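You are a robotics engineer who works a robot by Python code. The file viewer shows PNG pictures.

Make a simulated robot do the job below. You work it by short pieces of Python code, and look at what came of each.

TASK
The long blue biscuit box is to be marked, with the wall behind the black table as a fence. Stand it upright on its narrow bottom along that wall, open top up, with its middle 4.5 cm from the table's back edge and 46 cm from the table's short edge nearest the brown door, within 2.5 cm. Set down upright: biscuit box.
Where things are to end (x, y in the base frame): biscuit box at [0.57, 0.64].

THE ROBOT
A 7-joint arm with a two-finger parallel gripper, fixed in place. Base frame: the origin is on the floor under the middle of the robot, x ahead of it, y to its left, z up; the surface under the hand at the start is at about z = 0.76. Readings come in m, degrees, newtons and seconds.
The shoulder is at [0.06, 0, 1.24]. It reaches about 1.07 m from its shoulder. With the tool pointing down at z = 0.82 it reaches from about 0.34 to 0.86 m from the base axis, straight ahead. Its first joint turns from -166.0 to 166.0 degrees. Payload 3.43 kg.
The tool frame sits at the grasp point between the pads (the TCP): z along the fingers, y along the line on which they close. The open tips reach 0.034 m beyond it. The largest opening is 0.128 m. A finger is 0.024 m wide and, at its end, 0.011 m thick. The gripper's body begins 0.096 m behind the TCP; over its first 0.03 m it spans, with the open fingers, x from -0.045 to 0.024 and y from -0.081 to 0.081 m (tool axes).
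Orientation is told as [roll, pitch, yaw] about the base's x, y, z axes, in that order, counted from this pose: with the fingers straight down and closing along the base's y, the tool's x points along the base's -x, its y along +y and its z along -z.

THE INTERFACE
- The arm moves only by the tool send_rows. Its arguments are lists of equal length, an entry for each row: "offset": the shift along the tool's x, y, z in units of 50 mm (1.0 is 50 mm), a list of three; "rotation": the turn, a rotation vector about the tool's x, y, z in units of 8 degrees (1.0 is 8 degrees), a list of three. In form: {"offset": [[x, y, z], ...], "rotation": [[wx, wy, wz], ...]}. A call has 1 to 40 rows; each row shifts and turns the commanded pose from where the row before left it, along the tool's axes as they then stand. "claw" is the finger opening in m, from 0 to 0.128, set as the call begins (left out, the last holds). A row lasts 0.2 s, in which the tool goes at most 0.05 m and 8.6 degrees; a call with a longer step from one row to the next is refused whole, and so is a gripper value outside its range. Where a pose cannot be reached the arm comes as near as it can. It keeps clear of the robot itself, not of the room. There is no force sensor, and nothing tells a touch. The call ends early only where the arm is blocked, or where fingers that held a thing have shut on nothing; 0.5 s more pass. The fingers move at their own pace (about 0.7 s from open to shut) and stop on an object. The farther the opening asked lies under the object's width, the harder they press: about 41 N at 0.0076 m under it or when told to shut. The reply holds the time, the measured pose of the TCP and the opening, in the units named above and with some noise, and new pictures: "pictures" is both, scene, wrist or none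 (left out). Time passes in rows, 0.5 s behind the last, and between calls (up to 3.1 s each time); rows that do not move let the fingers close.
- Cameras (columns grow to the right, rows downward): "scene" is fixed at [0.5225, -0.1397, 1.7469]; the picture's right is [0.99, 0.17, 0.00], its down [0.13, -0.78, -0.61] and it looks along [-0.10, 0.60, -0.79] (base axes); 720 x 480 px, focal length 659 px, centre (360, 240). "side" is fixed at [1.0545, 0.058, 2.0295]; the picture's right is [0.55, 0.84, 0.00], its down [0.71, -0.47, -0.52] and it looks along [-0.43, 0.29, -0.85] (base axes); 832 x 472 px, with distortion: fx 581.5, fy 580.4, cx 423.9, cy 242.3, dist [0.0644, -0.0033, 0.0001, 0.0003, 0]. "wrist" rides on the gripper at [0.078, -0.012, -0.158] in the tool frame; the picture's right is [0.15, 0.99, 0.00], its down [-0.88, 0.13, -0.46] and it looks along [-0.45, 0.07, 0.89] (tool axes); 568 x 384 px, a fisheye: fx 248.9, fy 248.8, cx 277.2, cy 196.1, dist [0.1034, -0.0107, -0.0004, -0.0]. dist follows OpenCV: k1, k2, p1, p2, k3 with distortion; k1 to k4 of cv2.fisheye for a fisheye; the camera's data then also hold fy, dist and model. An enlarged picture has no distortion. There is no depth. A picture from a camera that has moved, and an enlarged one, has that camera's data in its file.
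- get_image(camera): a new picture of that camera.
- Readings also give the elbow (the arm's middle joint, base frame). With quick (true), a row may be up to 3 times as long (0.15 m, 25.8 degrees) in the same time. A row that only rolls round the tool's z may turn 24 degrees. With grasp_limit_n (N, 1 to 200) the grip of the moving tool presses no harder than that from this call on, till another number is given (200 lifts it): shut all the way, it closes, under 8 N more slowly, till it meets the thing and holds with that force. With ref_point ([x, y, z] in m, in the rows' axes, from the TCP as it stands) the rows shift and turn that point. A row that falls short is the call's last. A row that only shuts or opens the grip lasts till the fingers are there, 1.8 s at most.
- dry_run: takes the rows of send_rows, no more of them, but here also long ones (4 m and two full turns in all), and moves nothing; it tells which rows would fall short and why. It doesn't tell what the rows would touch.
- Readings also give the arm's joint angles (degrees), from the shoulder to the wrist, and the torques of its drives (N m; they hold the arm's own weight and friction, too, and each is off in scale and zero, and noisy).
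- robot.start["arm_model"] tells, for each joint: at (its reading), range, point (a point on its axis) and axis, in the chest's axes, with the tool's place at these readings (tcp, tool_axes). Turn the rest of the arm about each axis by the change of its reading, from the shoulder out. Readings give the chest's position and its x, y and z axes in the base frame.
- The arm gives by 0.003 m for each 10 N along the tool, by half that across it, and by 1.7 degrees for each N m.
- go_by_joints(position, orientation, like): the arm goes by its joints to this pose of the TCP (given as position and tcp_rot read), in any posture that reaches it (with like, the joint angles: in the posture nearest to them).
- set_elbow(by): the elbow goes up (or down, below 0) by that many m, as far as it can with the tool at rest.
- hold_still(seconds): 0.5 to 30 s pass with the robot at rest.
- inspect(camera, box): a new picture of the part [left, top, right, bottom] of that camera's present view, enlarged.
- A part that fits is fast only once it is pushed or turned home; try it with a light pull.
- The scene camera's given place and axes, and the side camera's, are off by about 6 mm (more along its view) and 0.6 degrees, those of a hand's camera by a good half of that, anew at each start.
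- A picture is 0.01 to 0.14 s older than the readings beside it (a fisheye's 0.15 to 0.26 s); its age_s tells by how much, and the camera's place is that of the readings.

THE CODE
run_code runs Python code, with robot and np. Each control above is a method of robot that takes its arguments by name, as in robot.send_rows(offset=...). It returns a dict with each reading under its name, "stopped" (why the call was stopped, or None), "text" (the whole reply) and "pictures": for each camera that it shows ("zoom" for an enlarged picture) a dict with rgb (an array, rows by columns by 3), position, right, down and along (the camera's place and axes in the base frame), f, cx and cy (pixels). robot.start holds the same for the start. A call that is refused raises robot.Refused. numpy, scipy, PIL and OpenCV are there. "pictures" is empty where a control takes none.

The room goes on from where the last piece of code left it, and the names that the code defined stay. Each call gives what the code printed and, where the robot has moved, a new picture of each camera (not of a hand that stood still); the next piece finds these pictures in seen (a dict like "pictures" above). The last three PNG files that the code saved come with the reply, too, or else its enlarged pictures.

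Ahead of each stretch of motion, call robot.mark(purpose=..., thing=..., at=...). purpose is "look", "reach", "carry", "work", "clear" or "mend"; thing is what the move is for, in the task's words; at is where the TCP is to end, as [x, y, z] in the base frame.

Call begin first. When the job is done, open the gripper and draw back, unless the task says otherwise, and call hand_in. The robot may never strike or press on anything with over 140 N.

Request:
begin()

```text
The code runs in /workdir/runs/start0.
time: 0.0
position: [0.664, 0.3947, 1.0315]
tcp_rot: [0.0, -0.1, 0.0]
opening: 0.1279
joint angles: [-0.8, 96.4, -93.8, 69.0, 97.3, -88.7, 69.6]
joint torques: [-0.48, 37.26, 7.36, -0.28, 0.23, 0.29, -0.03]
elbow: [0.4921, 0.0471, 1.2852]
chest position: [0.0617, -0.0001, 1.2401]
chest axes: [[1.0, 0.0004, 0.0], [-0.0004, 1.0, 0.0], [0.0, 0.0, 1.0]]
at 0 s; pictures: scene, wrist, side
```

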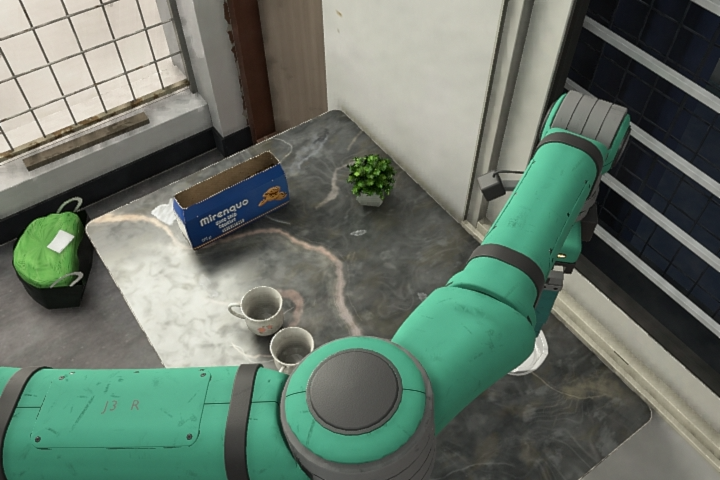

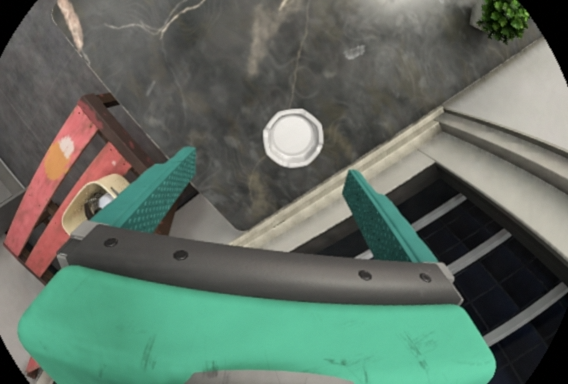

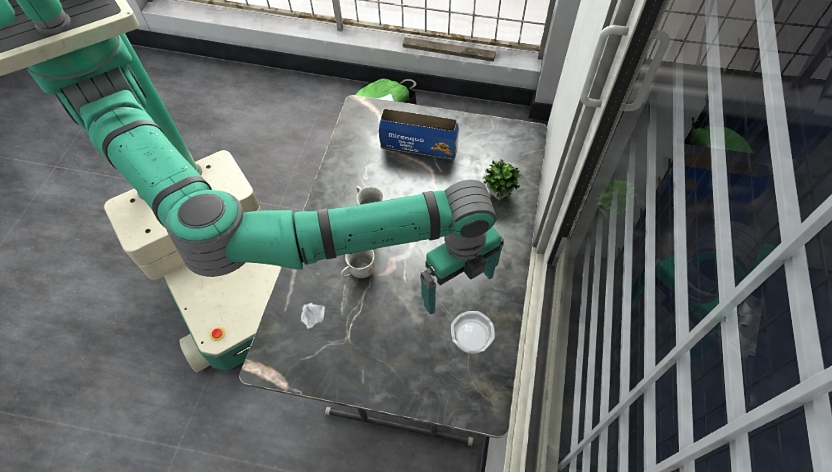

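```python
import pprint
s=robot.start
for k,v in s.items():
    if k=='pictures':
        for c,p in v.items(): print(c,{a:b for a,b in p.items() if a!='rgb'})
    else: print(k,v)
from PIL import Image
z1=robot.inspect(camera='scene',box=[140,130,320,260])
z2=robot.inspect(camera='side',box=[350,80,490,180])
z3=robot.inspect(camera='scene',box=[300,80,600,340])
for z in (z1,z2,z3):
    p=z['pictures']['zoom'];print(p['rgb'].shape,{a:b for a,b in p.items() if a!='rgb'})
```

```text
stopped None
text time: 0.0
position: [0.664, 0.3947, 1.0315]
tcp_rot: [0.0, -0.1, 0.0]
opening: 0.1279
joint angles: [-0.8, 96.4, -93.8, 69.0, 97.3, -88.7, 69.6]
joint torques: [-0.48, 37.26, 7.36, -0.28, 0.23, 0.29, -0.03]
elbow: [0.4921, 0.0471, 1.2852]
chest position: [0.0617, -0.0001, 1.2401]
chest axes: [[1.0, 0.0004, 0.0], [-0.0004, 1.0, 0.0], [0.0, 0.0, 1.0]]
time 0.0
position [0.664, 0.3947, 1.0315]
tcp_rot [0.0, -0.1, 0.0]
opening 0.1279
joint angles [-0.8, 96.4, -93.8, 69.0, 97.3, -88.7, 69.6]
joint torques [-0.48, 37.26, 7.36, -0.28, 0.23, 0.29, -0.03]
elbow [0.4921, 0.0471, 1.2852]
chest position [0.0617, -0.0001, 1.2401]
chest axes [[1.0, 0.0004, 0.0], [-0.0004, 1.0, 0.0], [0.0, 0.0, 1.0]]
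scene {'position': array([ 0.5225, -0.1397,  1.7469]), 'right': array([0.9856, 0.1692, 0.    ]), 'down': array([ 0.1339, -0.7797, -0.6116]), 'along': array([-0.1035,  0.6028, -0.7912]), 'f': 659.4, 'cx': 360.0, 'cy': 240.0, 'age_s': 0.13}
wrist {'position': array([0.5869, 0.3825, 1.1888]), 'right': array([-1.460e-01,  9.893e-01,  7.000e-04]), 'down': array([0.8803, 0.1296, 0.4565]), 'along': array([ 0.4516,  0.0672, -0.8897]), 'f': 248.9, 'cx': 277.2, 'cy': 196.1, 'fy': 248.8, 'dist': array([ 0.1034, -0.0107, -0.0004, -0.    ]), 'model': 'fisheye', 'age_s': 0.175}
side {'position': array([1.0545, 0.058 , 2.0295]), 'right': array([0.5492, 0.8357, 0.    ]), 'down': array([ 0.7135, -0.4689, -0.5206]), 'along': array([-0.435 ,  0.2859, -0.8538]), 'f': 581.5, 'cx': 423.9, 'cy': 242.3, 'fy': 580.4, 'dist': array([ 0.0644, -0.0033,  0.0001,  0.0003,  0.    ]), 'model': 'radial', 'age_s': 0.103}
arm_model {'at': [-0.84, 96.38, -93.81, 69.03, 97.32, -88.74, 69.62], 'range': [[-164.0, 164.0], [-84.0, 124.0], [-147.0, 147.0], [2.0, 147.0], [-164.0, 164.0], [-115.0, 115.0], [-172.0, 172.0]], 'point': [[0.0001, -0.0001, 0.1002], [0.0, -0.0001, 0.0002], [0.1296, 0.0018, 0.0147], [0.4316, 0.0467, 0.0458], [0.5124, 0.1483, 0.0483], [0.6038, 0.3939, 0.0426], [0.6038, 0.3939, -0.0274]], 'axis': [[0.0, 0.0, -1.0], [0.0146, -0.9999, 0.0], [0.9937, 0.0145, 0.1112], [-0.1119, 0.0648, 0.9916], [0.3489, 0.9369, -0.0218], [0.9371, -0.3489, 0.0], [0.0001, 0.0002, -1.0]], 'slides': [False, False, False, False, False, False, False], 'tcp': [0.6038, 0.3939, -0.2084], 'tool_axes': [[-1.0, 0.0007, -0.0001], [0.0007, 1.0, 0.0002], [0.0001, 0.0002, -1.0]]}
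(480, 720, 3) {'position': array([ 0.5225, -0.1397,  1.7469]), 'right': array([0.9856, 0.1692, 0.    ]), 'down': array([ 0.1339, -0.7797, -0.6116]), 'along': array([-0.1035,  0.6028, -0.7912]), 'f': 2434.7, 'cx': 840.0, 'cy': 406.2, 'age_s': 0.13}
(474, 832, 3) {'position': array([1.0545, 0.058 , 2.0295]), 'right': array([0.5492, 0.8357, 0.    ]), 'down': array([ 0.7135, -0.4689, -0.5206]), 'along': array([-0.435 ,  0.2859, -0.8538]), 'f': 2766.6, 'cx': 434.5, 'cy': 769.8, 'age_s': 0.103}
(480, 720, 3) {'position': array([ 0.5225, -0.1397,  1.7469]), 'right': array([0.9856, 0.1692, 0.    ]), 'down': array([ 0.1339, -0.7797, -0.6116]), 'along': array([-0.1035,  0.6028, -0.7912]), 'f': 1217.3, 'cx': 193.8, 'cy': 295.4, 'age_s': 0.13}
at 0 s; pictures: 002_zoom.png, 003_zoom.png, 004_zoom.png
```

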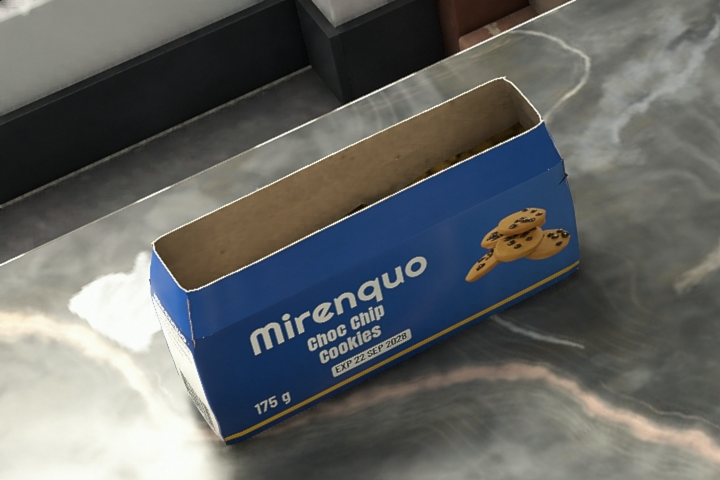

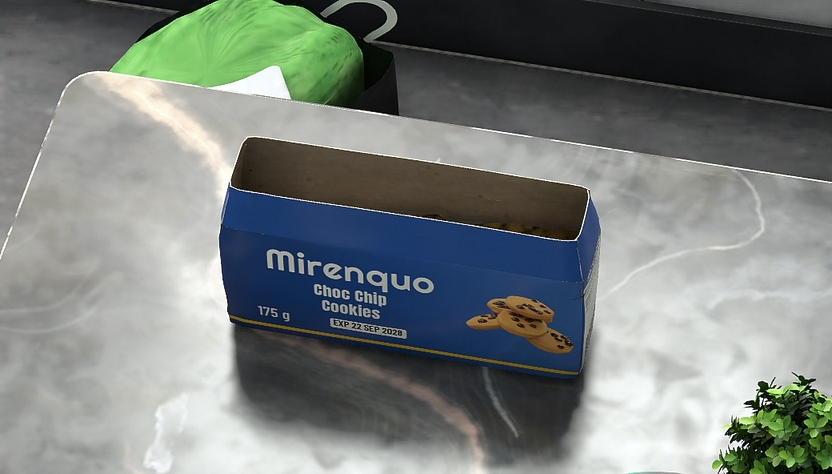

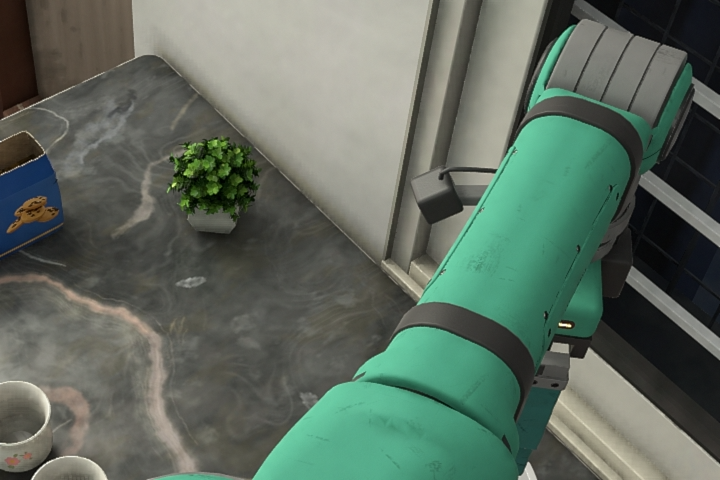

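```python
import cv2
from scipy.spatial.transform import Rotation as Rot
np.set_printoptions(precision=4,suppress=True)
def KK(p): return np.array([[p['f'],0,p['cx']],[0,p.get('fy',p['f']),p['cy']],[0,0,1.]])
def ray(p,uv):
    uv=np.array(uv,float).reshape(1,1,2)
    m=p.get('model')
    if m=='fisheye': n=cv2.fisheye.undistortPoints(uv,KK(p),np.array(p['dist'],float)).ravel()
    elif m: n=cv2.undistortPoints(uv,KK(p),np.array(p['dist'],float)).ravel()
    else: n=(uv.ravel()-[p['cx'],p['cy']])/p['f']
    d=n[0]*p['right']+n[1]*p['down']+p['along']
    return np.array(p['position']),d/np.linalg.norm(d)
def proj(p,X):
    X=np.atleast_2d(np.array(X,float))-p['position']
    c=X@np.array([p['right'],p['down'],p['along']]).T
    m=p.get('model')
    if m=='fisheye': return cv2.fisheye.projectPoints(c.reshape(-1,1,3),np.zeros(3),np.zeros(3),KK(p),np.array(p['dist'],float))[0].reshape(-1,2)
    return cv2.projectPoints(c.reshape(-1,1,3),np.zeros(3),np.zeros(3),KK(p),np.array(p['dist'],float) if m else None)[0].reshape(-1,2)
def onz(p,uv,z):
    o,d=ray(p,uv); return o+d*(z-o[2])/d[2]
def tri(*obs):
    A=np.zeros((3,3));b=np.zeros(3);R=[ray(*o) for o in obs]
    for o,d in R:
        M=np.eye(3)-np.outer(d,d);A+=M;b+=M@o
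    X=np.linalg.solve(A,b)
    return X,[round(float(np.linalg.norm(np.cross(X-o,d))),4) for o,d in R]
Z1,Z2,Z3=[z['pictures']['zoom'] for z in (z1,z2,z3)]
S=s['pictures']['scene'];D=s['pictures']['side'];W=s['pictures']['wrist']
for n,a,b in [('top FL',(188,292),(230,186)),('top BL',(153,243),(247,137)),('top BR',(504,77),(589,188)),('top FR',(543,121),(578,239)),('bot FL',(226,445),(231,324)),('bot FR',(580,268),(579,377)),('sh FL',(193,340),(220,229)),('sh FR',(565,172),(583,283))]:
    print(n,*tri((Z1,a),(Z2,b)))
print('corner',tri((S,(337,109)),(D,(547,124))))
print('corner',tri((S,(84,224)),(D,(347,95))))
print('corner',tri((S,(655,414)),(D,(507,438))))
for uv in [(337,109),(400,168),(465,225),(560,319),(650,405),(84,224),(160,360),(590,470)]: print(uv,onz(S,uv,.76))
for uv in [(547,124),(532,250),(507,432),(347,95),(240,380)]: print(uv,onz(D,uv,.76))
print('plant',tri((S,(371,173)),(D,(502,177))),onz(S,(370,203),.76))
print('bowl',tri((W,(293,138)),(D,(472,331))))
print(proj(S,[.57,.64,.76]),proj(D,[.57,.64,.76]),proj(W,[.57,.64,.76]))
z4=robot.inspect(camera='side',box=[440,100,600,270])
z5=robot.inspect(camera='scene',box=[310,95,420,215])
z6=robot.inspect(camera='wrist',box=[330,0,568,160])
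```

```text
top FL [0.0824 0.5573 0.8637] [0.0085, 0.0085]
top BL [0.0543 0.5857 0.8621] [0.0085, 0.0085]
top BR [0.1938 0.7265 0.8616] [0.0089, 0.0089]
top FR [0.2212 0.6997 0.861 ] [0.0089, 0.0089]
bot FL [0.0804 0.5505 0.749 ] [0.0078, 0.0078]
bot FR [0.2311 0.6989 0.7509] [0.0095, 0.0095]
sh FL [0.0825 0.5487 0.8357] [0.007, 0.007]
sh FR [0.2291 0.6986 0.8292] [0.0113, 0.0113]
corner (array([0.2675, 1.0037, 0.7421]), [0.012, 0.012])
corner (array([-0.1475,  0.5705,  0.7568]), [0.0078, 0.0078])
corner (array([0.9098, 0.36  , 0.752 ]), [0.0061, 0.0061])
(337, 109) [0.2801 0.9682 0.76  ]
(400, 168) [0.443  0.8115 0.76  ]
(465, 225) [0.5865 0.6824 0.76  ]
(560, 319) [0.7639 0.5004 0.76  ]
(650, 405) [0.9024 0.3642 0.76  ]
(84, 224) [-0.1376  0.5606  0.76  ]
(160, 360) [0.1091 0.3082 0.76  ]
(590, 470) [0.8044 0.2433 0.76  ]
(547, 124) [0.2672 1.0028 0.76  ]
(532, 250) [0.577  0.6991 0.76  ]
(507, 432) [0.8982 0.3712 0.76  ]
(347, 95) [-0.1537  0.5753  0.76  ]
(240, 380) [ 0.483  -0.0539  0.76  ]
plant (array([0.3911, 0.7346, 0.8243]), [0.0065, 0.0065]) [0.3972 0.7067 0.76  ]
bowl (array([0.6813, 0.4273, 0.7952]), [0.0056, 0.0056])
[[454.5982 241.0671]] [[511.7212 259.1365]] [[421.3362  96.6955]]
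at 0 s; pictures: 005_zoom.png, 006_zoom.png, 007_zoom.png
```

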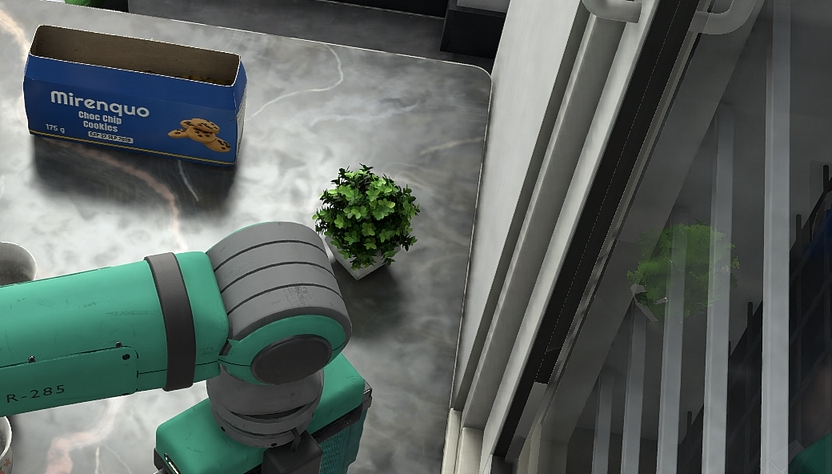

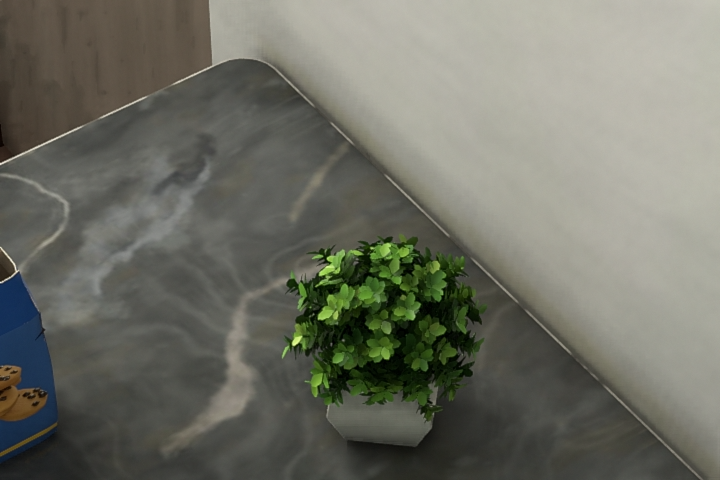

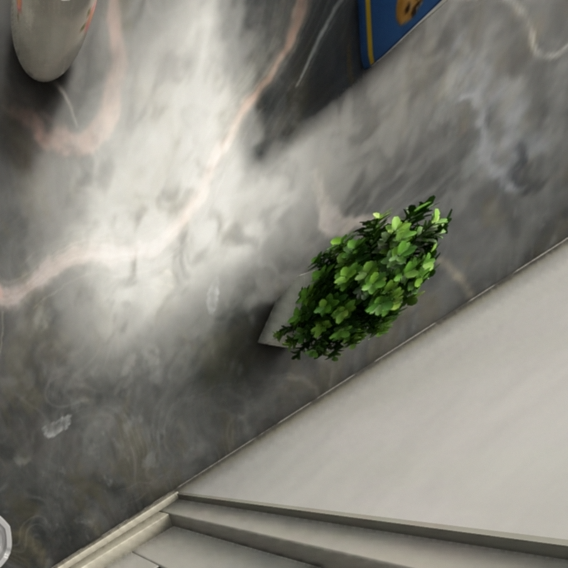

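```python
z7=robot.inspect(camera='side',box=[500,0,720,280])
z8=robot.inspect(camera='side',box=[400,170,580,360])
z9=robot.inspect(camera='scene',box=[440,140,660,380])
```

```text
at 0 s; pictures: 008_zoom.png, 009_zoom.png, 010_zoom.png
```

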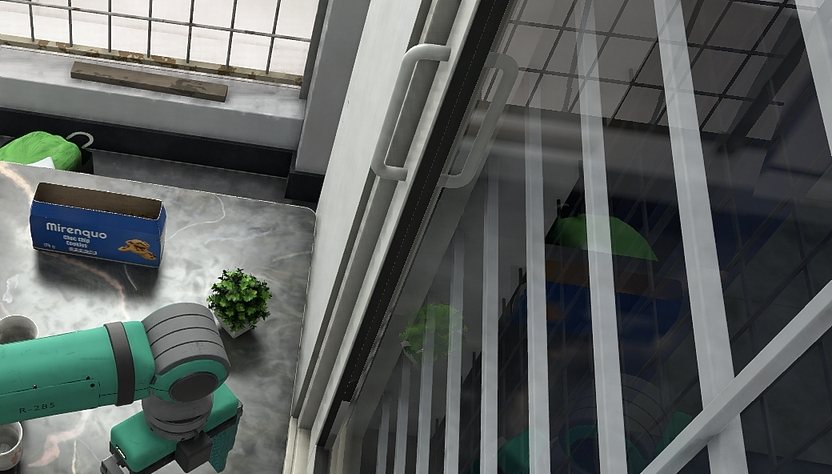

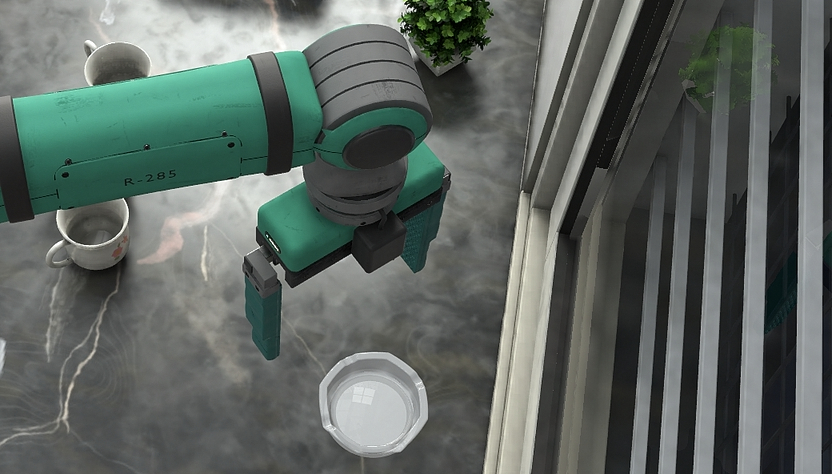

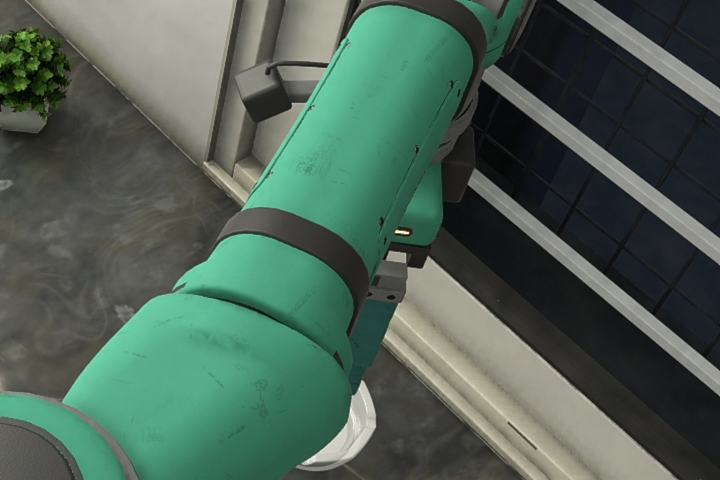

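```python
z10=robot.inspect(camera='wrist',box=[370,60,520,210])
z11=robot.inspect(camera='side',box=[500,215,600,295])
z12=robot.inspect(camera='scene',box=[440,0,680,240])
```

```text
at 0 s; pictures: 011_zoom.png, 012_zoom.png, 013_zoom.png
```

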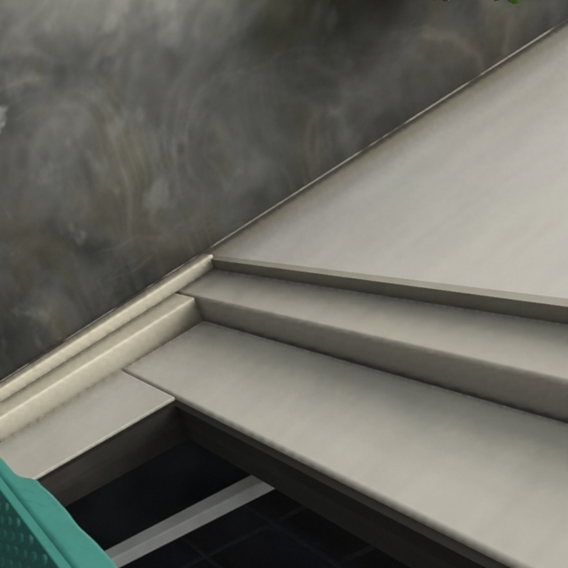

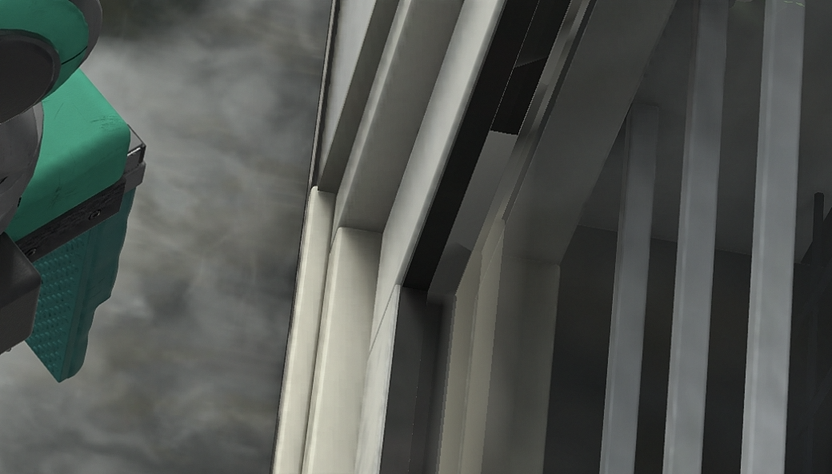

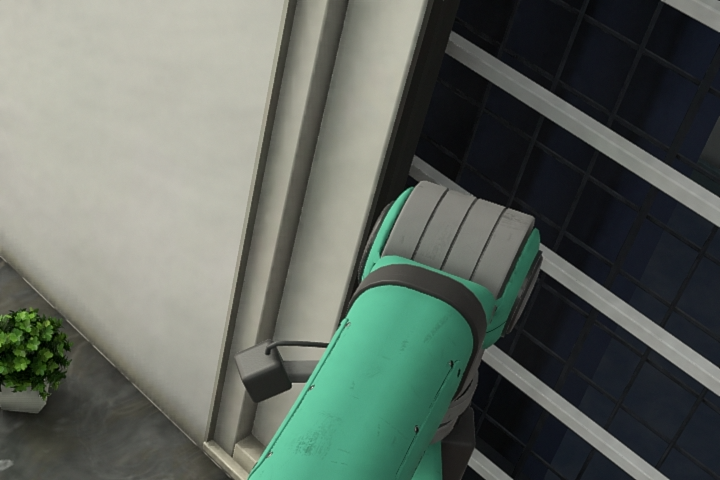

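```python
U=np.array([1,-1,0])/2**.5; N=np.array([1,1,0])/2**.5; ZZ=np.array([0,0,1.])
def un(X): X=np.array(X); return np.array([X@U,X@N,X@ZZ]).T
def xyz(u,n,z): return u*U+n*N+z*ZZ
def zoom(cam,box): return robot.inspect(camera=cam,box=[int(b) for b in box])['pictures']['zoom']
tiles={'scene':[zoom('scene',[x,y,x+240,y+160]) for x in (60,270,480) for y in (80,200,320)],
       'side':[zoom('side',[x,y,x+260,y+148]) for x in (230,330) for y in (70,195,320)],
       'wrist':[zoom('wrist',[x,y,x+170,y+150]) for x in (50,160,270,370) for y in (0,100)]}
res=0.001
uu,nn=np.meshgrid(np.arange(-.56,.44,res),np.arange(.96,.26,-res))
def top(ts,z=.755):
    P=uu[...,None]*U+nn[...,None]*N+z*ZZ
    out=np.zeros(uu.shape+(3,),np.uint8);best=np.full(uu.shape,1.)
    for p in ts:
        c=(P-p['position'])@np.array([p['right'],p['down'],p['along']]).T
        x=(c[...,0]/c[...,2]*p['f']+p['cx']).astype('f4');y=(c[...,1]/c[...,2]*p['f']+p['cy']).astype('f4')
        h,w=p['rgb'].shape[:2]
        sc=np.maximum(abs(x/w*2-1),abs(y/h*2-1));m=(sc<best)&(c[...,2]>0)
        im=cv2.remap(np.ascontiguousarray(p['rgb']),x-.5,y-.5,cv2.INTER_LINEAR)
        out[m]=im[m];best[m]=sc[m]
    return out
T={k:top(v) for k,v in tiles.items()}
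for k in T: Image.fromarray(T[k]).save(f'top_{k}.png')
```

```text
at 0 s; pictures: top_scene.png, top_side.png, top_wrist.png
```

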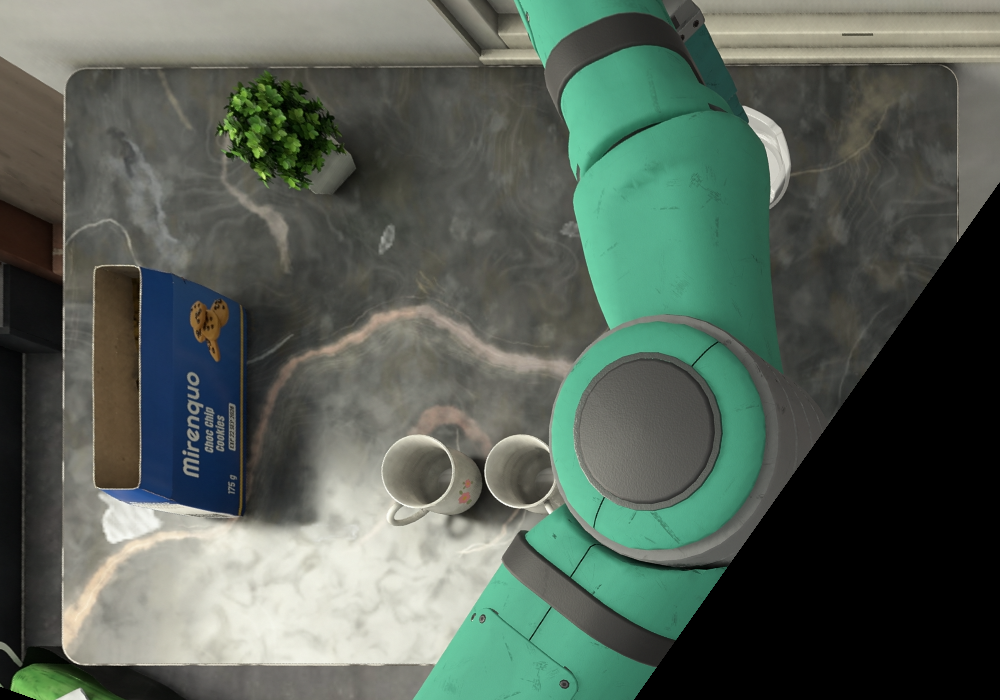

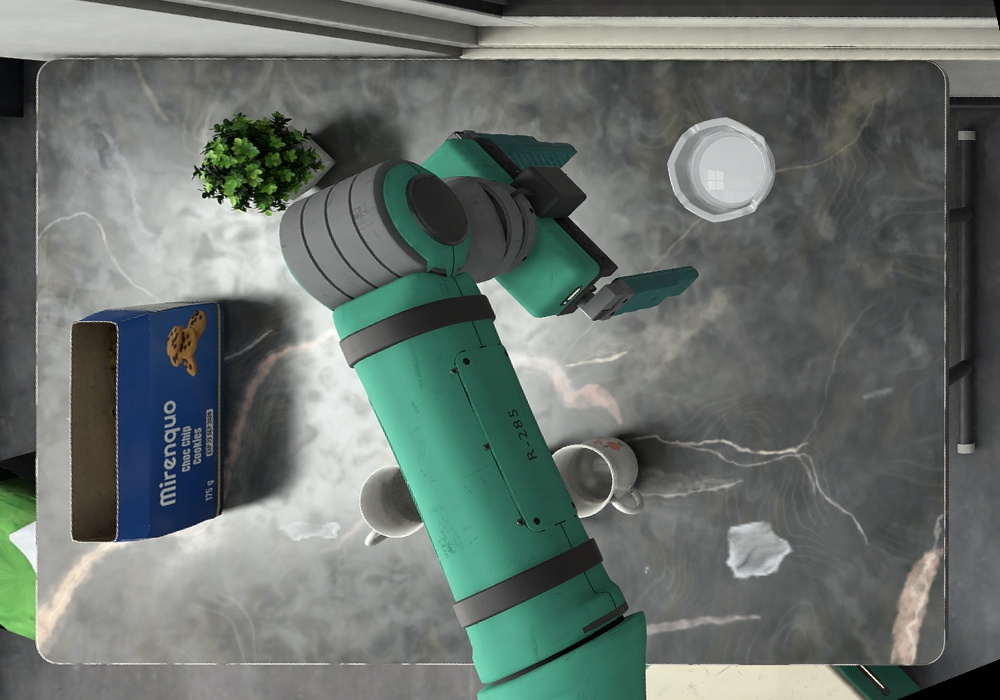

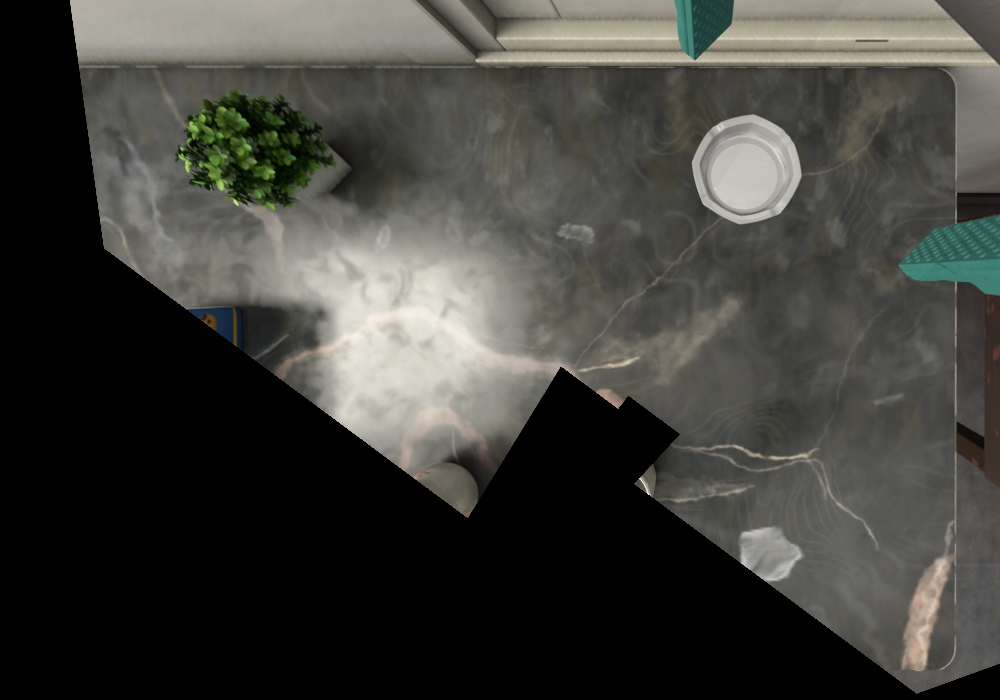

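```python
from scipy.optimize import least_squares
def hp(im):
    g=cv2.cvtColor(im,cv2.COLOR_RGB2GRAY).astype('f4'); return cv2.GaussianBlur(g,(0,0),1.3)-cv2.GaussianBlur(g,(0,0),6)
H={k:hp(T[k]) for k in T}
def t2w(px): return xyz(-.56+px[0]*res,.96-px[1]*res,.755)
def match(a,pa,b,pb,r=18,sr=9):
    t=H[a][pa[1]-r:pa[1]+r+1,pa[0]-r:pa[0]+r+1];w=H[b][pb[1]-r-sr:pb[1]+r+sr+1,pb[0]-r-sr:pb[0]+r+sr+1]
    m=cv2.matchTemplate(w,t,cv2.TM_CCOEFF_NORMED);_,v,_,l=cv2.minMaxLoc(m)
    return (pb[0]+l[0]-sr,pb[1]+l[1]-sr),round(v,2)
F=[{'scene':(387,238),'wrist':(383,237)},{'scene':(278,345),'wrist':(274,345),'side':(258,340)},
{'scene':(420,313),'wrist':(418,313)},{'scene':(175,100),'wrist':(168,100),'side':(152,93)},
{'scene':(115,228),'side':(90,221)},{'scene':(850,158),'wrist':(850,160),'side':(836,154)},
{'wrist':(810,457),'side':(798,451)},{'wrist':(888,400),'side':(877,394)},{'wrist':(620,362),'side':(607,356)},
{'wrist':(735,489),'side':(722,484)},{'wrist':(925,600),'side':(915,594)},{'scene':(74,654),'side':(47,654)},
{'scene':(74,78),'side':(47,69)},{'scene':(948,73),'wrist':(946,77),'side':(938,71)},{'wrist':(946,660),'side':(935,654)}]
base={'scene':S,'side':D,'wrist':W}
pts=[]
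for f in F:
    ks=list(f);o={ks[0]:f[ks[0]]}
    for k in ks[1:]:
        q,v=match(ks[0],f[ks[0]],k,f[k]);print(f[ks[0]],k,f[k],q,v)
        o[k]=q if v>.55 else f[k]
    pts.append(('tab',{k:(t2w(q)-base[k]['position']) for k,q in o.items()}))
for a,b in [((188,292),(230,186)),((153,243),(247,137)),((504,77),(589,188)),((543,121),(578,239))]:
    pts.append(('free',{'scene':ray(Z1,a)[1],'side':ray(Z2,b)[1]}))
Z8,Z9,Z10,Z11,Z12=[z['pictures']['zoom'] for z in (z8,z9,z10,z11,z12)]
P0=np.array([0.665,0.3945,1.0316])
print(proj(Z8,[P0+[0,-.0695,-.034],P0+[0,.0695,-.034]]),proj(W,[P0+[0,-.0695,-.034],P0+[0,.0695,-.034]]))
pts.append((P0+[0,-.0695,-.034],{'side':ray(Z8,(271,355))[1]}))
cams=list(base)
X0=[]
for kind,o in pts:
    if not isinstance(kind,str): X0.append(kind);continue
    A=np.zeros((3,3));b=np.zeros(3)
    for k,d in o.items():
        d=d/np.linalg.norm(d);M=np.eye(3)-np.outer(d,d);A+=M;b+=M@base[k]['position']
    X0.append(np.linalg.solve(A,b))
def resid(x):
    r=[];C={k:x[6*i:6*i+6] for i,k in enumerate(cams)};zt=x[18];X=x[19:].reshape(-1,3)
    for k in cams:
        sc=.55 if k=='wrist' else 1
        r+=list(C[k][:3]/(.005*sc))+list(C[k][3:]/np.radians(.4*sc))
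    r.append((zt-.757)/.006)
    for (kind,o),p in zip(pts,X):
        if isinstance(kind,str):
            if kind=='tab': r.append((p[2]-zt)/.0003)
        else: r+=list((p-kind)/.002)
        for k,d in o.items():
            d=Rot.from_rotvec(C[k][3:]).apply(d/np.linalg.norm(d))
            r+=list(np.cross(p-base[k]['position']-C[k][:3],d)/.001)
    return np.array(r)
sol=least_squares(resid,np.r_[np.zeros(18),.755,np.ravel(X0)],loss='soft_l1')
C={k:sol.x[6*i:6*i+6] for i,k in enumerate(cams)};ZT=sol.x[18]
print(sol.cost,ZT,{k:(v[:3],np.degrees(v[3:])) for k,v in C.items()})
def fix(p,k):
    q=dict(p);R=Rot.from_rotvec(C[k][3:]);q['position']=p['position']+C[k][:3]
    for a in ('right','down','along'): q[a]=R.apply(p[a])
    return q
A1,A2=fix(Z1,'scene'),fix(Z2,'side')
for n,a,b in [('top FL',(188,292),(230,186)),('top BL',(153,243),(247,137)),('top BR',(504,77),(589,188)),('top FR',(543,121),(578,239)),('bot FL',(226,445),(231,324)),('bot FR',(580,268),(579,377)),('sh FL',(193,340),(220,229)),('sh FR',(565,165),(583,283))]:
    X,e=tri((A1,a),(A2,b));print(n,un(X),e)
A10,A11,A12=fix(Z10,'wrist'),fix(Z11,'side'),fix(Z12,'scene')
for n,obs in [('wall corner',[(A10,(212,256)),(A11,(314,187)),(A12,(205,443))]),('frame1',[(A10,(194,297)),(A11,(339,228)),(A12,(236,443))]),('frame1 back',[(A10,(203,320)),(A11,(382,233))]),('sash',[(A10,(175,400)),(A11,(400,286))])]:
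    X,e=tri(*obs);print(n,un(X),e)
T2={k:top([fix(p,k) for p in v],ZT) for k,v in tiles.items()}
Image.fromarray(((T2['scene'].astype(int)+T2['side'])//2).astype('u1')).save('mix.png')
```

```text
(387, 238) wrist (383, 237) (383, 238) 0.88
(278, 345) wrist (274, 345) (273, 345) 0.95
(278, 345) side (258, 340) (256, 341) 0.99
(420, 313) wrist (418, 313) (418, 315) 0.65
(175, 100) wrist (168, 100) (170, 98) 0.97
(175, 100) side (152, 93) (150, 91) 0.94
(115, 228) side (90, 221) (89, 221) 0.97
(850, 158) wrist (850, 160) (848, 161) 0.99
(850, 158) side (836, 154) (837, 154) 0.92
(810, 457) side (798, 451) (799, 452) 0.98
(888, 400) side (877, 394) (877, 394) 0.99
(620, 362) side (607, 356) (608, 357) 0.97
(735, 489) side (722, 484) (724, 484) 0.99
(925, 600) side (915, 594) (914, 594) 1.0
(74, 654) side (47, 654) (48, 653) 0.9
(74, 78) side (47, 69) (56, 62) 0.34
(948, 73) wrist (946, 77) (947, 76) 0.95
(948, 73) side (938, 71) (936, 72) 0.81
(946, 660) side (935, 654) (935, 653) 0.58
[[263.8626 352.7666]
 [407.8468 265.8735]] [[195.1331 164.9471]
 [356.7966 186.9231]]
7.5772660823910725 0.7582825596164613 {'scene': (array([-0.0022, -0.0013,  0.0009]), array([ 0.3217,  0.3133, -0.092 ])), 'side': (array([-0.0044,  0.0023, -0.0015]), array([-0.3618, -0.1306,  0.0314])), 'wrist': (array([-0.002 ,  0.0023,  0.002 ]), array([0.2235, 0.1574, 0.0515]))}
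top FL [-0.3309  0.4499  0.8719] [0.0001, 0.0001]
top BL [-0.3698  0.4501  0.8711] [0.0, 0.0]
top BR [-0.3704  0.6466  0.8706] [0.0003, 0.0003]
top FR [-0.333   0.6471  0.8694] [0.0005, 0.0005]
bot FL [-0.328   0.4435  0.7577] [0.0011, 0.0011]
bot FR [-0.3262  0.6534  0.7594] [0.0006, 0.0006]
sh FL [-0.3247  0.4439  0.8444] [0.0014, 0.0014]
sh FR [-0.3258  0.6523  0.8413] [0.0011, 0.0011]
wall corner [-0.0835  0.8954  0.7687] [0.0004, 0.0005, 0.0008]
frame1 [-0.0548  0.9061  0.7878] [0.0008, 0.0003, 0.0007]
frame1 back [-0.0539  0.9236  0.7904] [0.0001, 0.0001]
sash [0.0076 0.9256 0.8544] [0.0003, 0.0003]
at 0 s; pictures: mix.png
```

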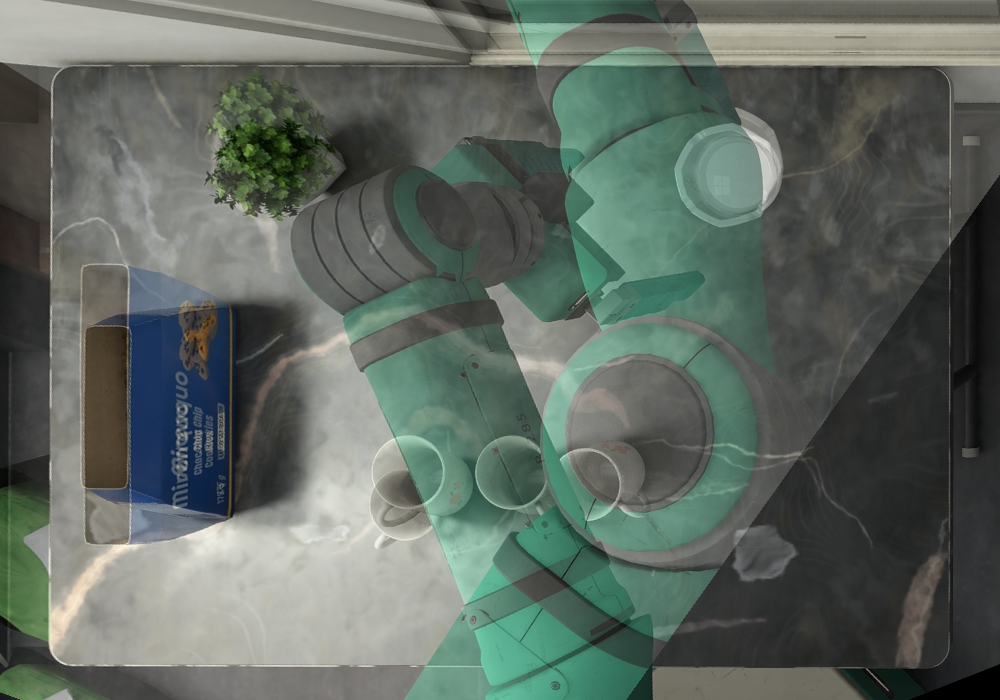

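```python
Wt={'position':np.array([0.078,-0.012,-0.158]),'f':W['f'],'fy':W['fy'],'cx':W['cx'],'cy':W['cy'],'dist':W['dist'],'model':'fisheye'}
R0=np.diag([-1.,1,-1])
def Rof(rpy): return Rot.from_euler('xyz',rpy,degrees=True).as_matrix()@R0
def rpyof(R): return Rot.from_matrix(R@R0.T).as_euler('xyz',degrees=True)
Rs=Rof(s['tcp_rot'])
for a in ('right','down','along'): Wt[a]=Rs.T@W[a]
for uv in [(88,226),(97,224),(440,265),(447,267)]: print('rail',onz(Wt,uv,-.096))
def onplane(p,uv,nv,c):
    o,d=ray(p,uv);return o+d*(c-o@nv)/(d@nv)
for uv in [(66,262),(461,303),(58,272),(19,330),(472,312),(495,365)]: print('body',onplane(Wt,uv,np.array([1.,0,0]),.024))
A8=fix(Z8,'side');A7=fix(z7['pictures']['zoom'],'side')
print('handle foot',un(onplane(A7,(405,175),N,.924)),un(onplane(A7,(447,52),N,.924)))
print('plant',un(tri((fix(z5['pictures']['zoom'],'scene'),(382,318)),(fix(z4['pictures']['zoom'],'side'),(367,216)))[0]))
print('cups',un(tri((fix(S,'scene'),(291,345)),(fix(D,'side'),(360,257)))[0]))
g=fix(zoom('side',[410,215,515,320]),'side');im=g['rgb'].copy()
for hw,col in ((.081,(255,0,0)),(.072,(255,255,0))):
  for zz in (.096,.15):
    q=proj(g,[P0+[x,y,zz] for x,y in((-.024,-hw),(.024,-hw),(.024,hw),(-.024,hw))]);cv2.polylines(im,[q.astype('i4')],True,col,1)
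Image.fromarray(im).save('g.png')
cur={'p':np.array(s['position']),'R':Rs}
def rows_of(poses,p=None,R=None):
    p=cur['p'] if p is None else p;R=cur['R'] if R is None else R
    off=[];rot=[]
    for q,Q in poses:
        off.append((R.T@(q-p)/.05).tolist());rot.append((np.degrees(Rot.from_matrix(R.T@Q).as_rotvec())/8).tolist());p,R=q,Q
    return dict(offset=off,rotation=rot)
def rv(ax,deg): return Rot.from_rotvec(np.array(ax)*np.radians(deg)).as_matrix()
tilt=20
Rg=Rof([0,0,45])@rv([0,1,0],tilt);Rp=Rof([0,0,-45])@rv([0,1,0],tilt)
print(un(Rg[:,2]),un(Rp[:,2]))
for n,lean in((.835,0),(.84,0),(.845,0),(.85,0),(.845,2),(.85,2)):
    Rq=rv(U,lean)@Rp
    r=robot.dry_run(**rows_of([(xyz(-.351,.585,.94),Rg),(xyz(-.351,.552,.835),Rg),(xyz(-.351,.552,.98),Rg),(xyz(-.045,.78,.96),Rp),(xyz(-.045,n,.86),Rq),(xyz(-.045,n,.835),Rq)]))
    print(n,lean,un(Rq[:,2]),r['text'])
```

```text
rail [ 0.0253 -0.0713 -0.096 ]
rail [ 0.027 -0.067 -0.096]
rail [ 0.0266  0.0581 -0.096 ]
rail [ 0.0257  0.0622 -0.096 ]
body [ 0.024  -0.0683 -0.1131]
body [ 0.024   0.0589 -0.1128]
body [ 0.024  -0.068  -0.1176]
body [ 0.024  -0.0656 -0.1381]
body [ 0.024   0.0612 -0.117 ]
body [ 0.024   0.0571 -0.1368]
handle foot [-0.0278  0.924   1.3265] [-0.0337  0.924   1.4651]
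plant [-0.241   0.7914  0.826 ]
cups [-0.0007  0.4784  0.78  ]
[ 0.     -0.342  -0.9397] [-0.342   0.     -0.9397]
0.835 0 [-0.342   0.     -0.9397] every row is in reach
0.84 0 [-0.342   0.     -0.9397] every row is in reach
0.845 0 [-0.342   0.     -0.9397] every row is in reach
0.85 0 [-0.342   0.     -0.9397] every row is in reach
0.845 2 [-0.342   0.0328 -0.9391] every row is in reach
0.85 2 [-0.342   0.0328 -0.9391] every row is in reach
at 0 s; pictures: scene, wrist, side, g.png
```

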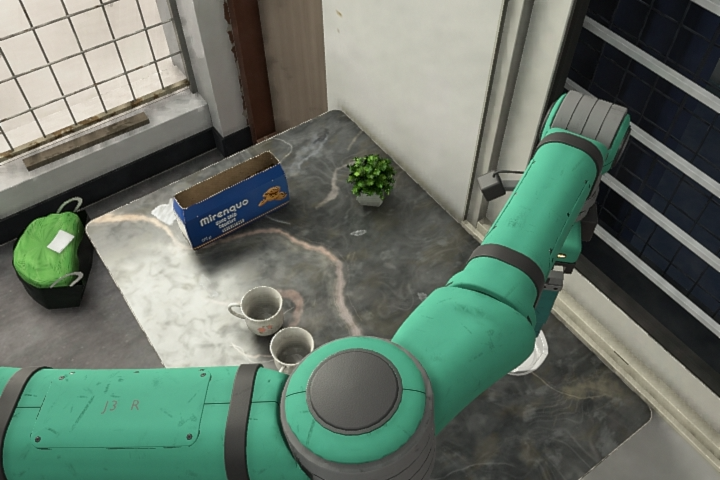

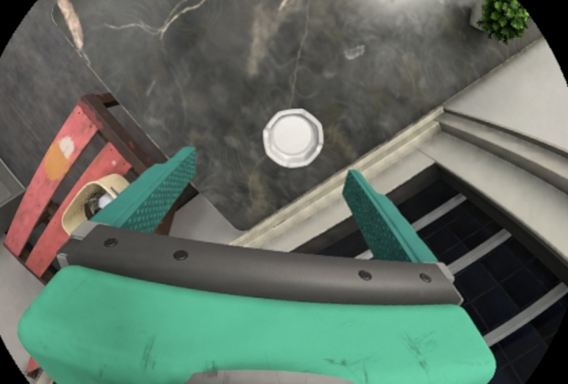

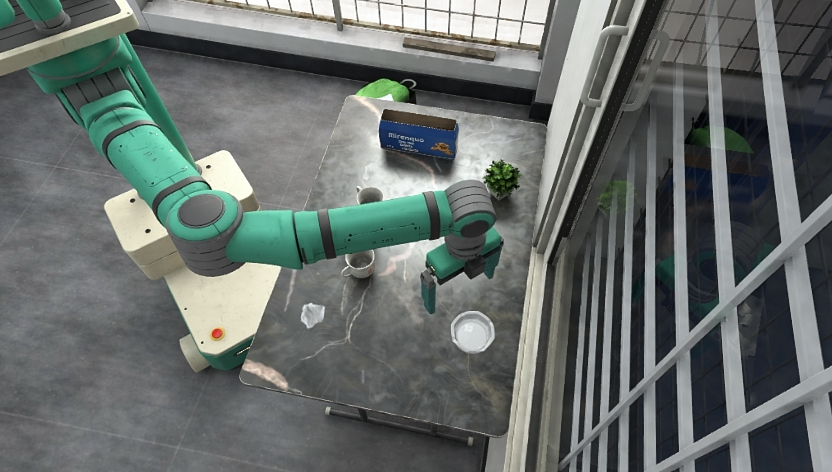

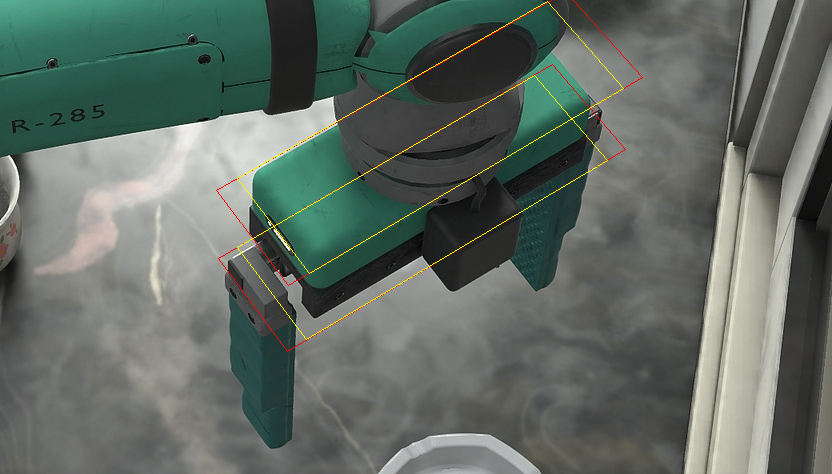

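```python
from scipy.spatial.transform import Slerp
from math import comb
cur={'p':np.array([0.6647,0.3946,1.0315]),'R':Rof([0,0,0])}
def bez(P,t):
    n=len(P)-1;return sum(comb(n,i)*((1-t)**(n-i)*t**i)[:,None]*np.array(p) for i,p in enumerate(P))
def path(ctrl,R1,nrows,rspan=(0,1)):
    t=np.linspace(0,1,600);B=bez([cur['p']]+list(ctrl),t)
    L=np.r_[0,np.cumsum(np.linalg.norm(np.diff(B,axis=0),axis=1))];L/=L[-1]
    k=np.arange(nrows)+.5;w=np.minimum(1,np.minimum(k,nrows-k)/min(3,nrows/2));sv=np.cumsum(w)/w.sum()
    sl=Slerp([0,1],Rot.from_matrix([cur['R'],R1]));out=[]
    for a in sv:
        b=np.clip((a-rspan[0])/(rspan[1]-rspan[0]),0,1)
        if rspan!=(0,1): b=.5*b+.5*b*b*(3-2*b)
        out.append((np.array([np.interp(a,L,B[:,i]) for i in range(3)]),sl(b).as_matrix()))
    return out
def show(r): print(r['text']);print('unz',un(r['position']),'cmd',un(cur['p']),rpyof(cur['R']),'stopped',r['stopped'])
def go(poses,**kw):
    r=robot.send_rows(**rows_of(poses),**kw);cur['p'],cur['R']=poses[-1];show(r);return r
G=xyz(-.351,.552,.835);pre=G-Rg[:,2]*.10
ps=path([xyz(-.1,.66,1.03),pre-Rg[:,2]*.08,pre],Rg,16)
rw=rows_of(ps);print(np.linalg.norm(rw['offset'],axis=1).max(),np.linalg.norm(rw['rotation'],axis=1).max())
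d=robot.dry_run(**rw);print(d['text'])
if 'every row' in d['text']:
    robot.mark(purpose='reach',thing='biscuit box',at=G.tolist())
    r=go(ps,claw=.09)
```

```text
0.9152494893166777 0.47146606514797973
every row is in reach
time: 3.6
position: [0.1644, 0.663, 0.9288]
tcp_rot: [0.1, 20.1, 45.0]
opening: 0.09
joint angles: [-48.2, 85.0, -93.0, 61.4, 105.2, -93.6, 64.8]
joint torques: [0.17, 37.49, 6.45, 1.98, 0.67, 0.13, 0.11]
elbow: [0.3168, 0.3469, 1.1991]
joints allow a turn about the tool's z of: [110.0, -230.0]
chest position: [0.0613, -0.0001, 1.2401]
chest axes: [[1.0, -0.0002, 0.0001], [0.0002, 1.0, -0.0001], [-0.0001, 0.0001, 1.0]]
unz [-0.3526  0.5851  0.9288] cmd [-0.351   0.5862  0.929 ] [ 0. 20. 45.] stopped None
at 4 s; pictures: scene, wrist, side
```

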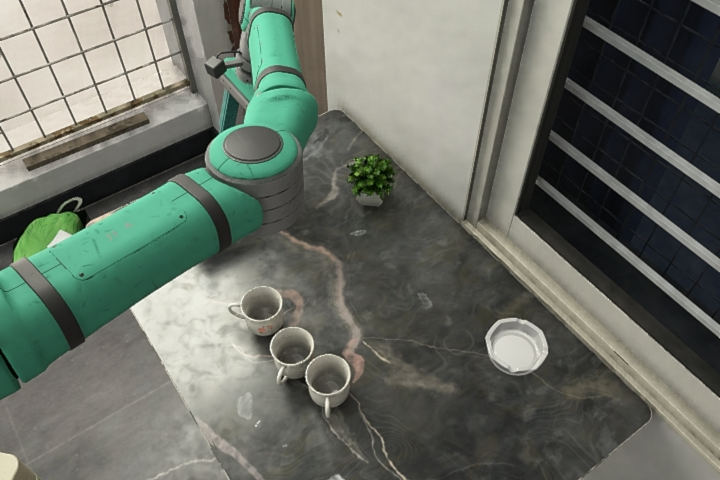

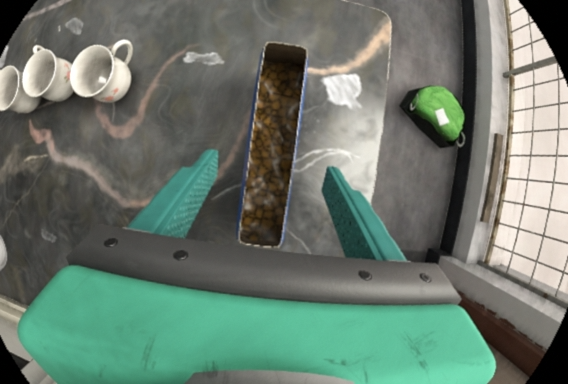

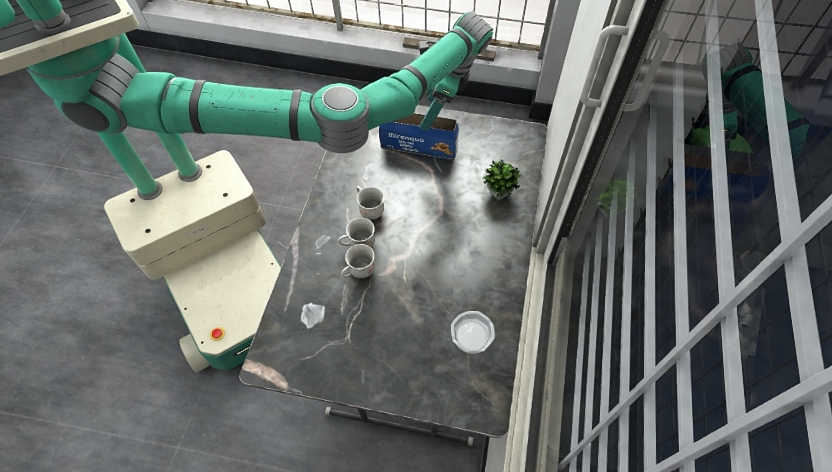

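```python
def boxpts(c,R=np.eye(3),along=N):
    a=R@along;b=R@np.cross(ZZ,along);z=R@ZZ;out=[]
    for L,Wd,h in((.105,.025,0),(.105,.025,.085),(.099,.0195,.112)):
        out.append([c+sa*L*a+sb*Wd*b+h*z for sa,sb in((1,1),(1,-1),(-1,-1),(-1,1))])
    return out
def over(p,loops,name):
    im=p['rgb'].copy()
    for l,col in zip(loops,[(255,0,0),(255,255,0),(0,255,0),(255,0,255),(255,0,255),(0,255,255)]): cv2.polylines(im,[np.round(proj(p,l)).astype('i4')],True,col,1)
    Image.fromarray(im).save(name)
def tips(p,R,o): return [[p+R@np.array([x,sg*(o/2+y),.034]) for x,y in((-.012,0),(.012,0),(.012,.011),(-.012,.011))] for sg in(1,-1)]
pm=np.array(r['position']);Rm=Rof(r['tcp_rot'])
L=boxpts(xyz(-.351,.548,ZT))+tips(pm,Rm,.09)
w1=zoom('wrist',[160,25,390,255]);over(w1,L,'a.png')
s1=fix(zoom('side',[360,70,490,170]),'side');over(s1,L,'b.png')
w=seen['wrist']
for uv in[(265,42),(307,47),(238,243),(282,247)]: print(un(onz(w,uv,.8705)))
```

```text
[-0.3249  0.4494  0.8705]
[-0.3656  0.4478  0.8705]
[-0.325   0.6459  0.8705]
[-0.3682  0.6446  0.8705]
at 4 s; pictures: a.png, b.png
```

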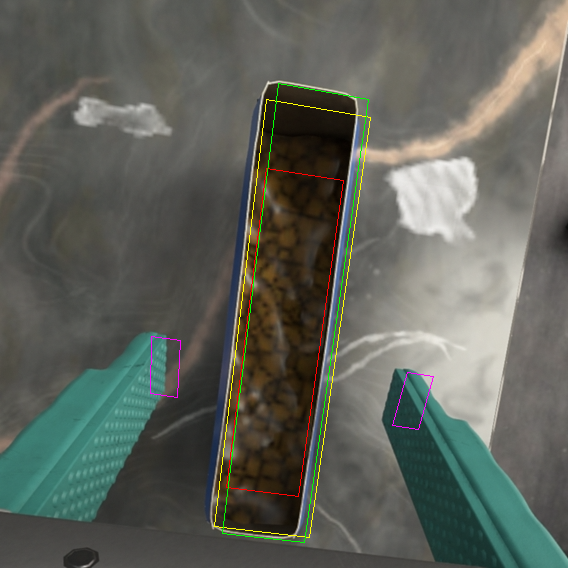

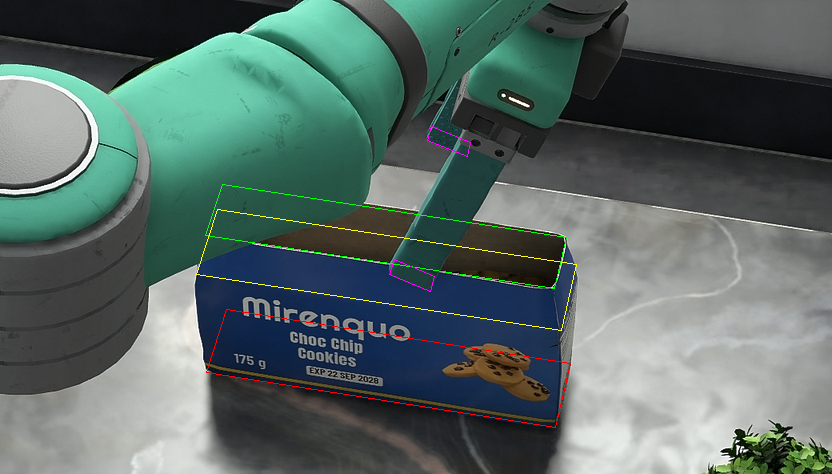

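```python
cur['p']=.5*(cur['p']+pm)
r=go(path([G],Rg,6))
if not r['stopped']:
    r=go([(cur['p'],cur['R'])],claw=0.0,grasp_limit_n=20)
```

```text
time: 5.0
position: [0.1578, 0.6545, 0.8974]
tcp_rot: [-3.1, 19.0, 44.3]
opening: 0.09
joint angles: [-48.9, 83.9, -95.7, 62.8, 103.4, -92.4, 66.6]
joint torques: [-0.63, 37.77, 7.62, 1.29, 0.85, 0.08, 0.0]
elbow: [0.3148, 0.3525, 1.187]
joints allow a turn about the tool's z of: [110.0, -240.0]
chest position: [0.0619, -0.0, 1.2401]
chest axes: [[1.0, -0.0001, 0.0], [0.0001, 1.0, -0.0003], [0.0, 0.0003, 1.0]]
stopped in row 5: the arm was blocked; the commanded pose is now the measured one
unz [-0.3512  0.5744  0.8974] cmd [-0.351  0.552  0.835] [ 0. 20. 45.] stopped stopped in row 5: the arm was blocked; the commanded pose is now the measured one
at 5 s; pictures: scene, wrist, side
```

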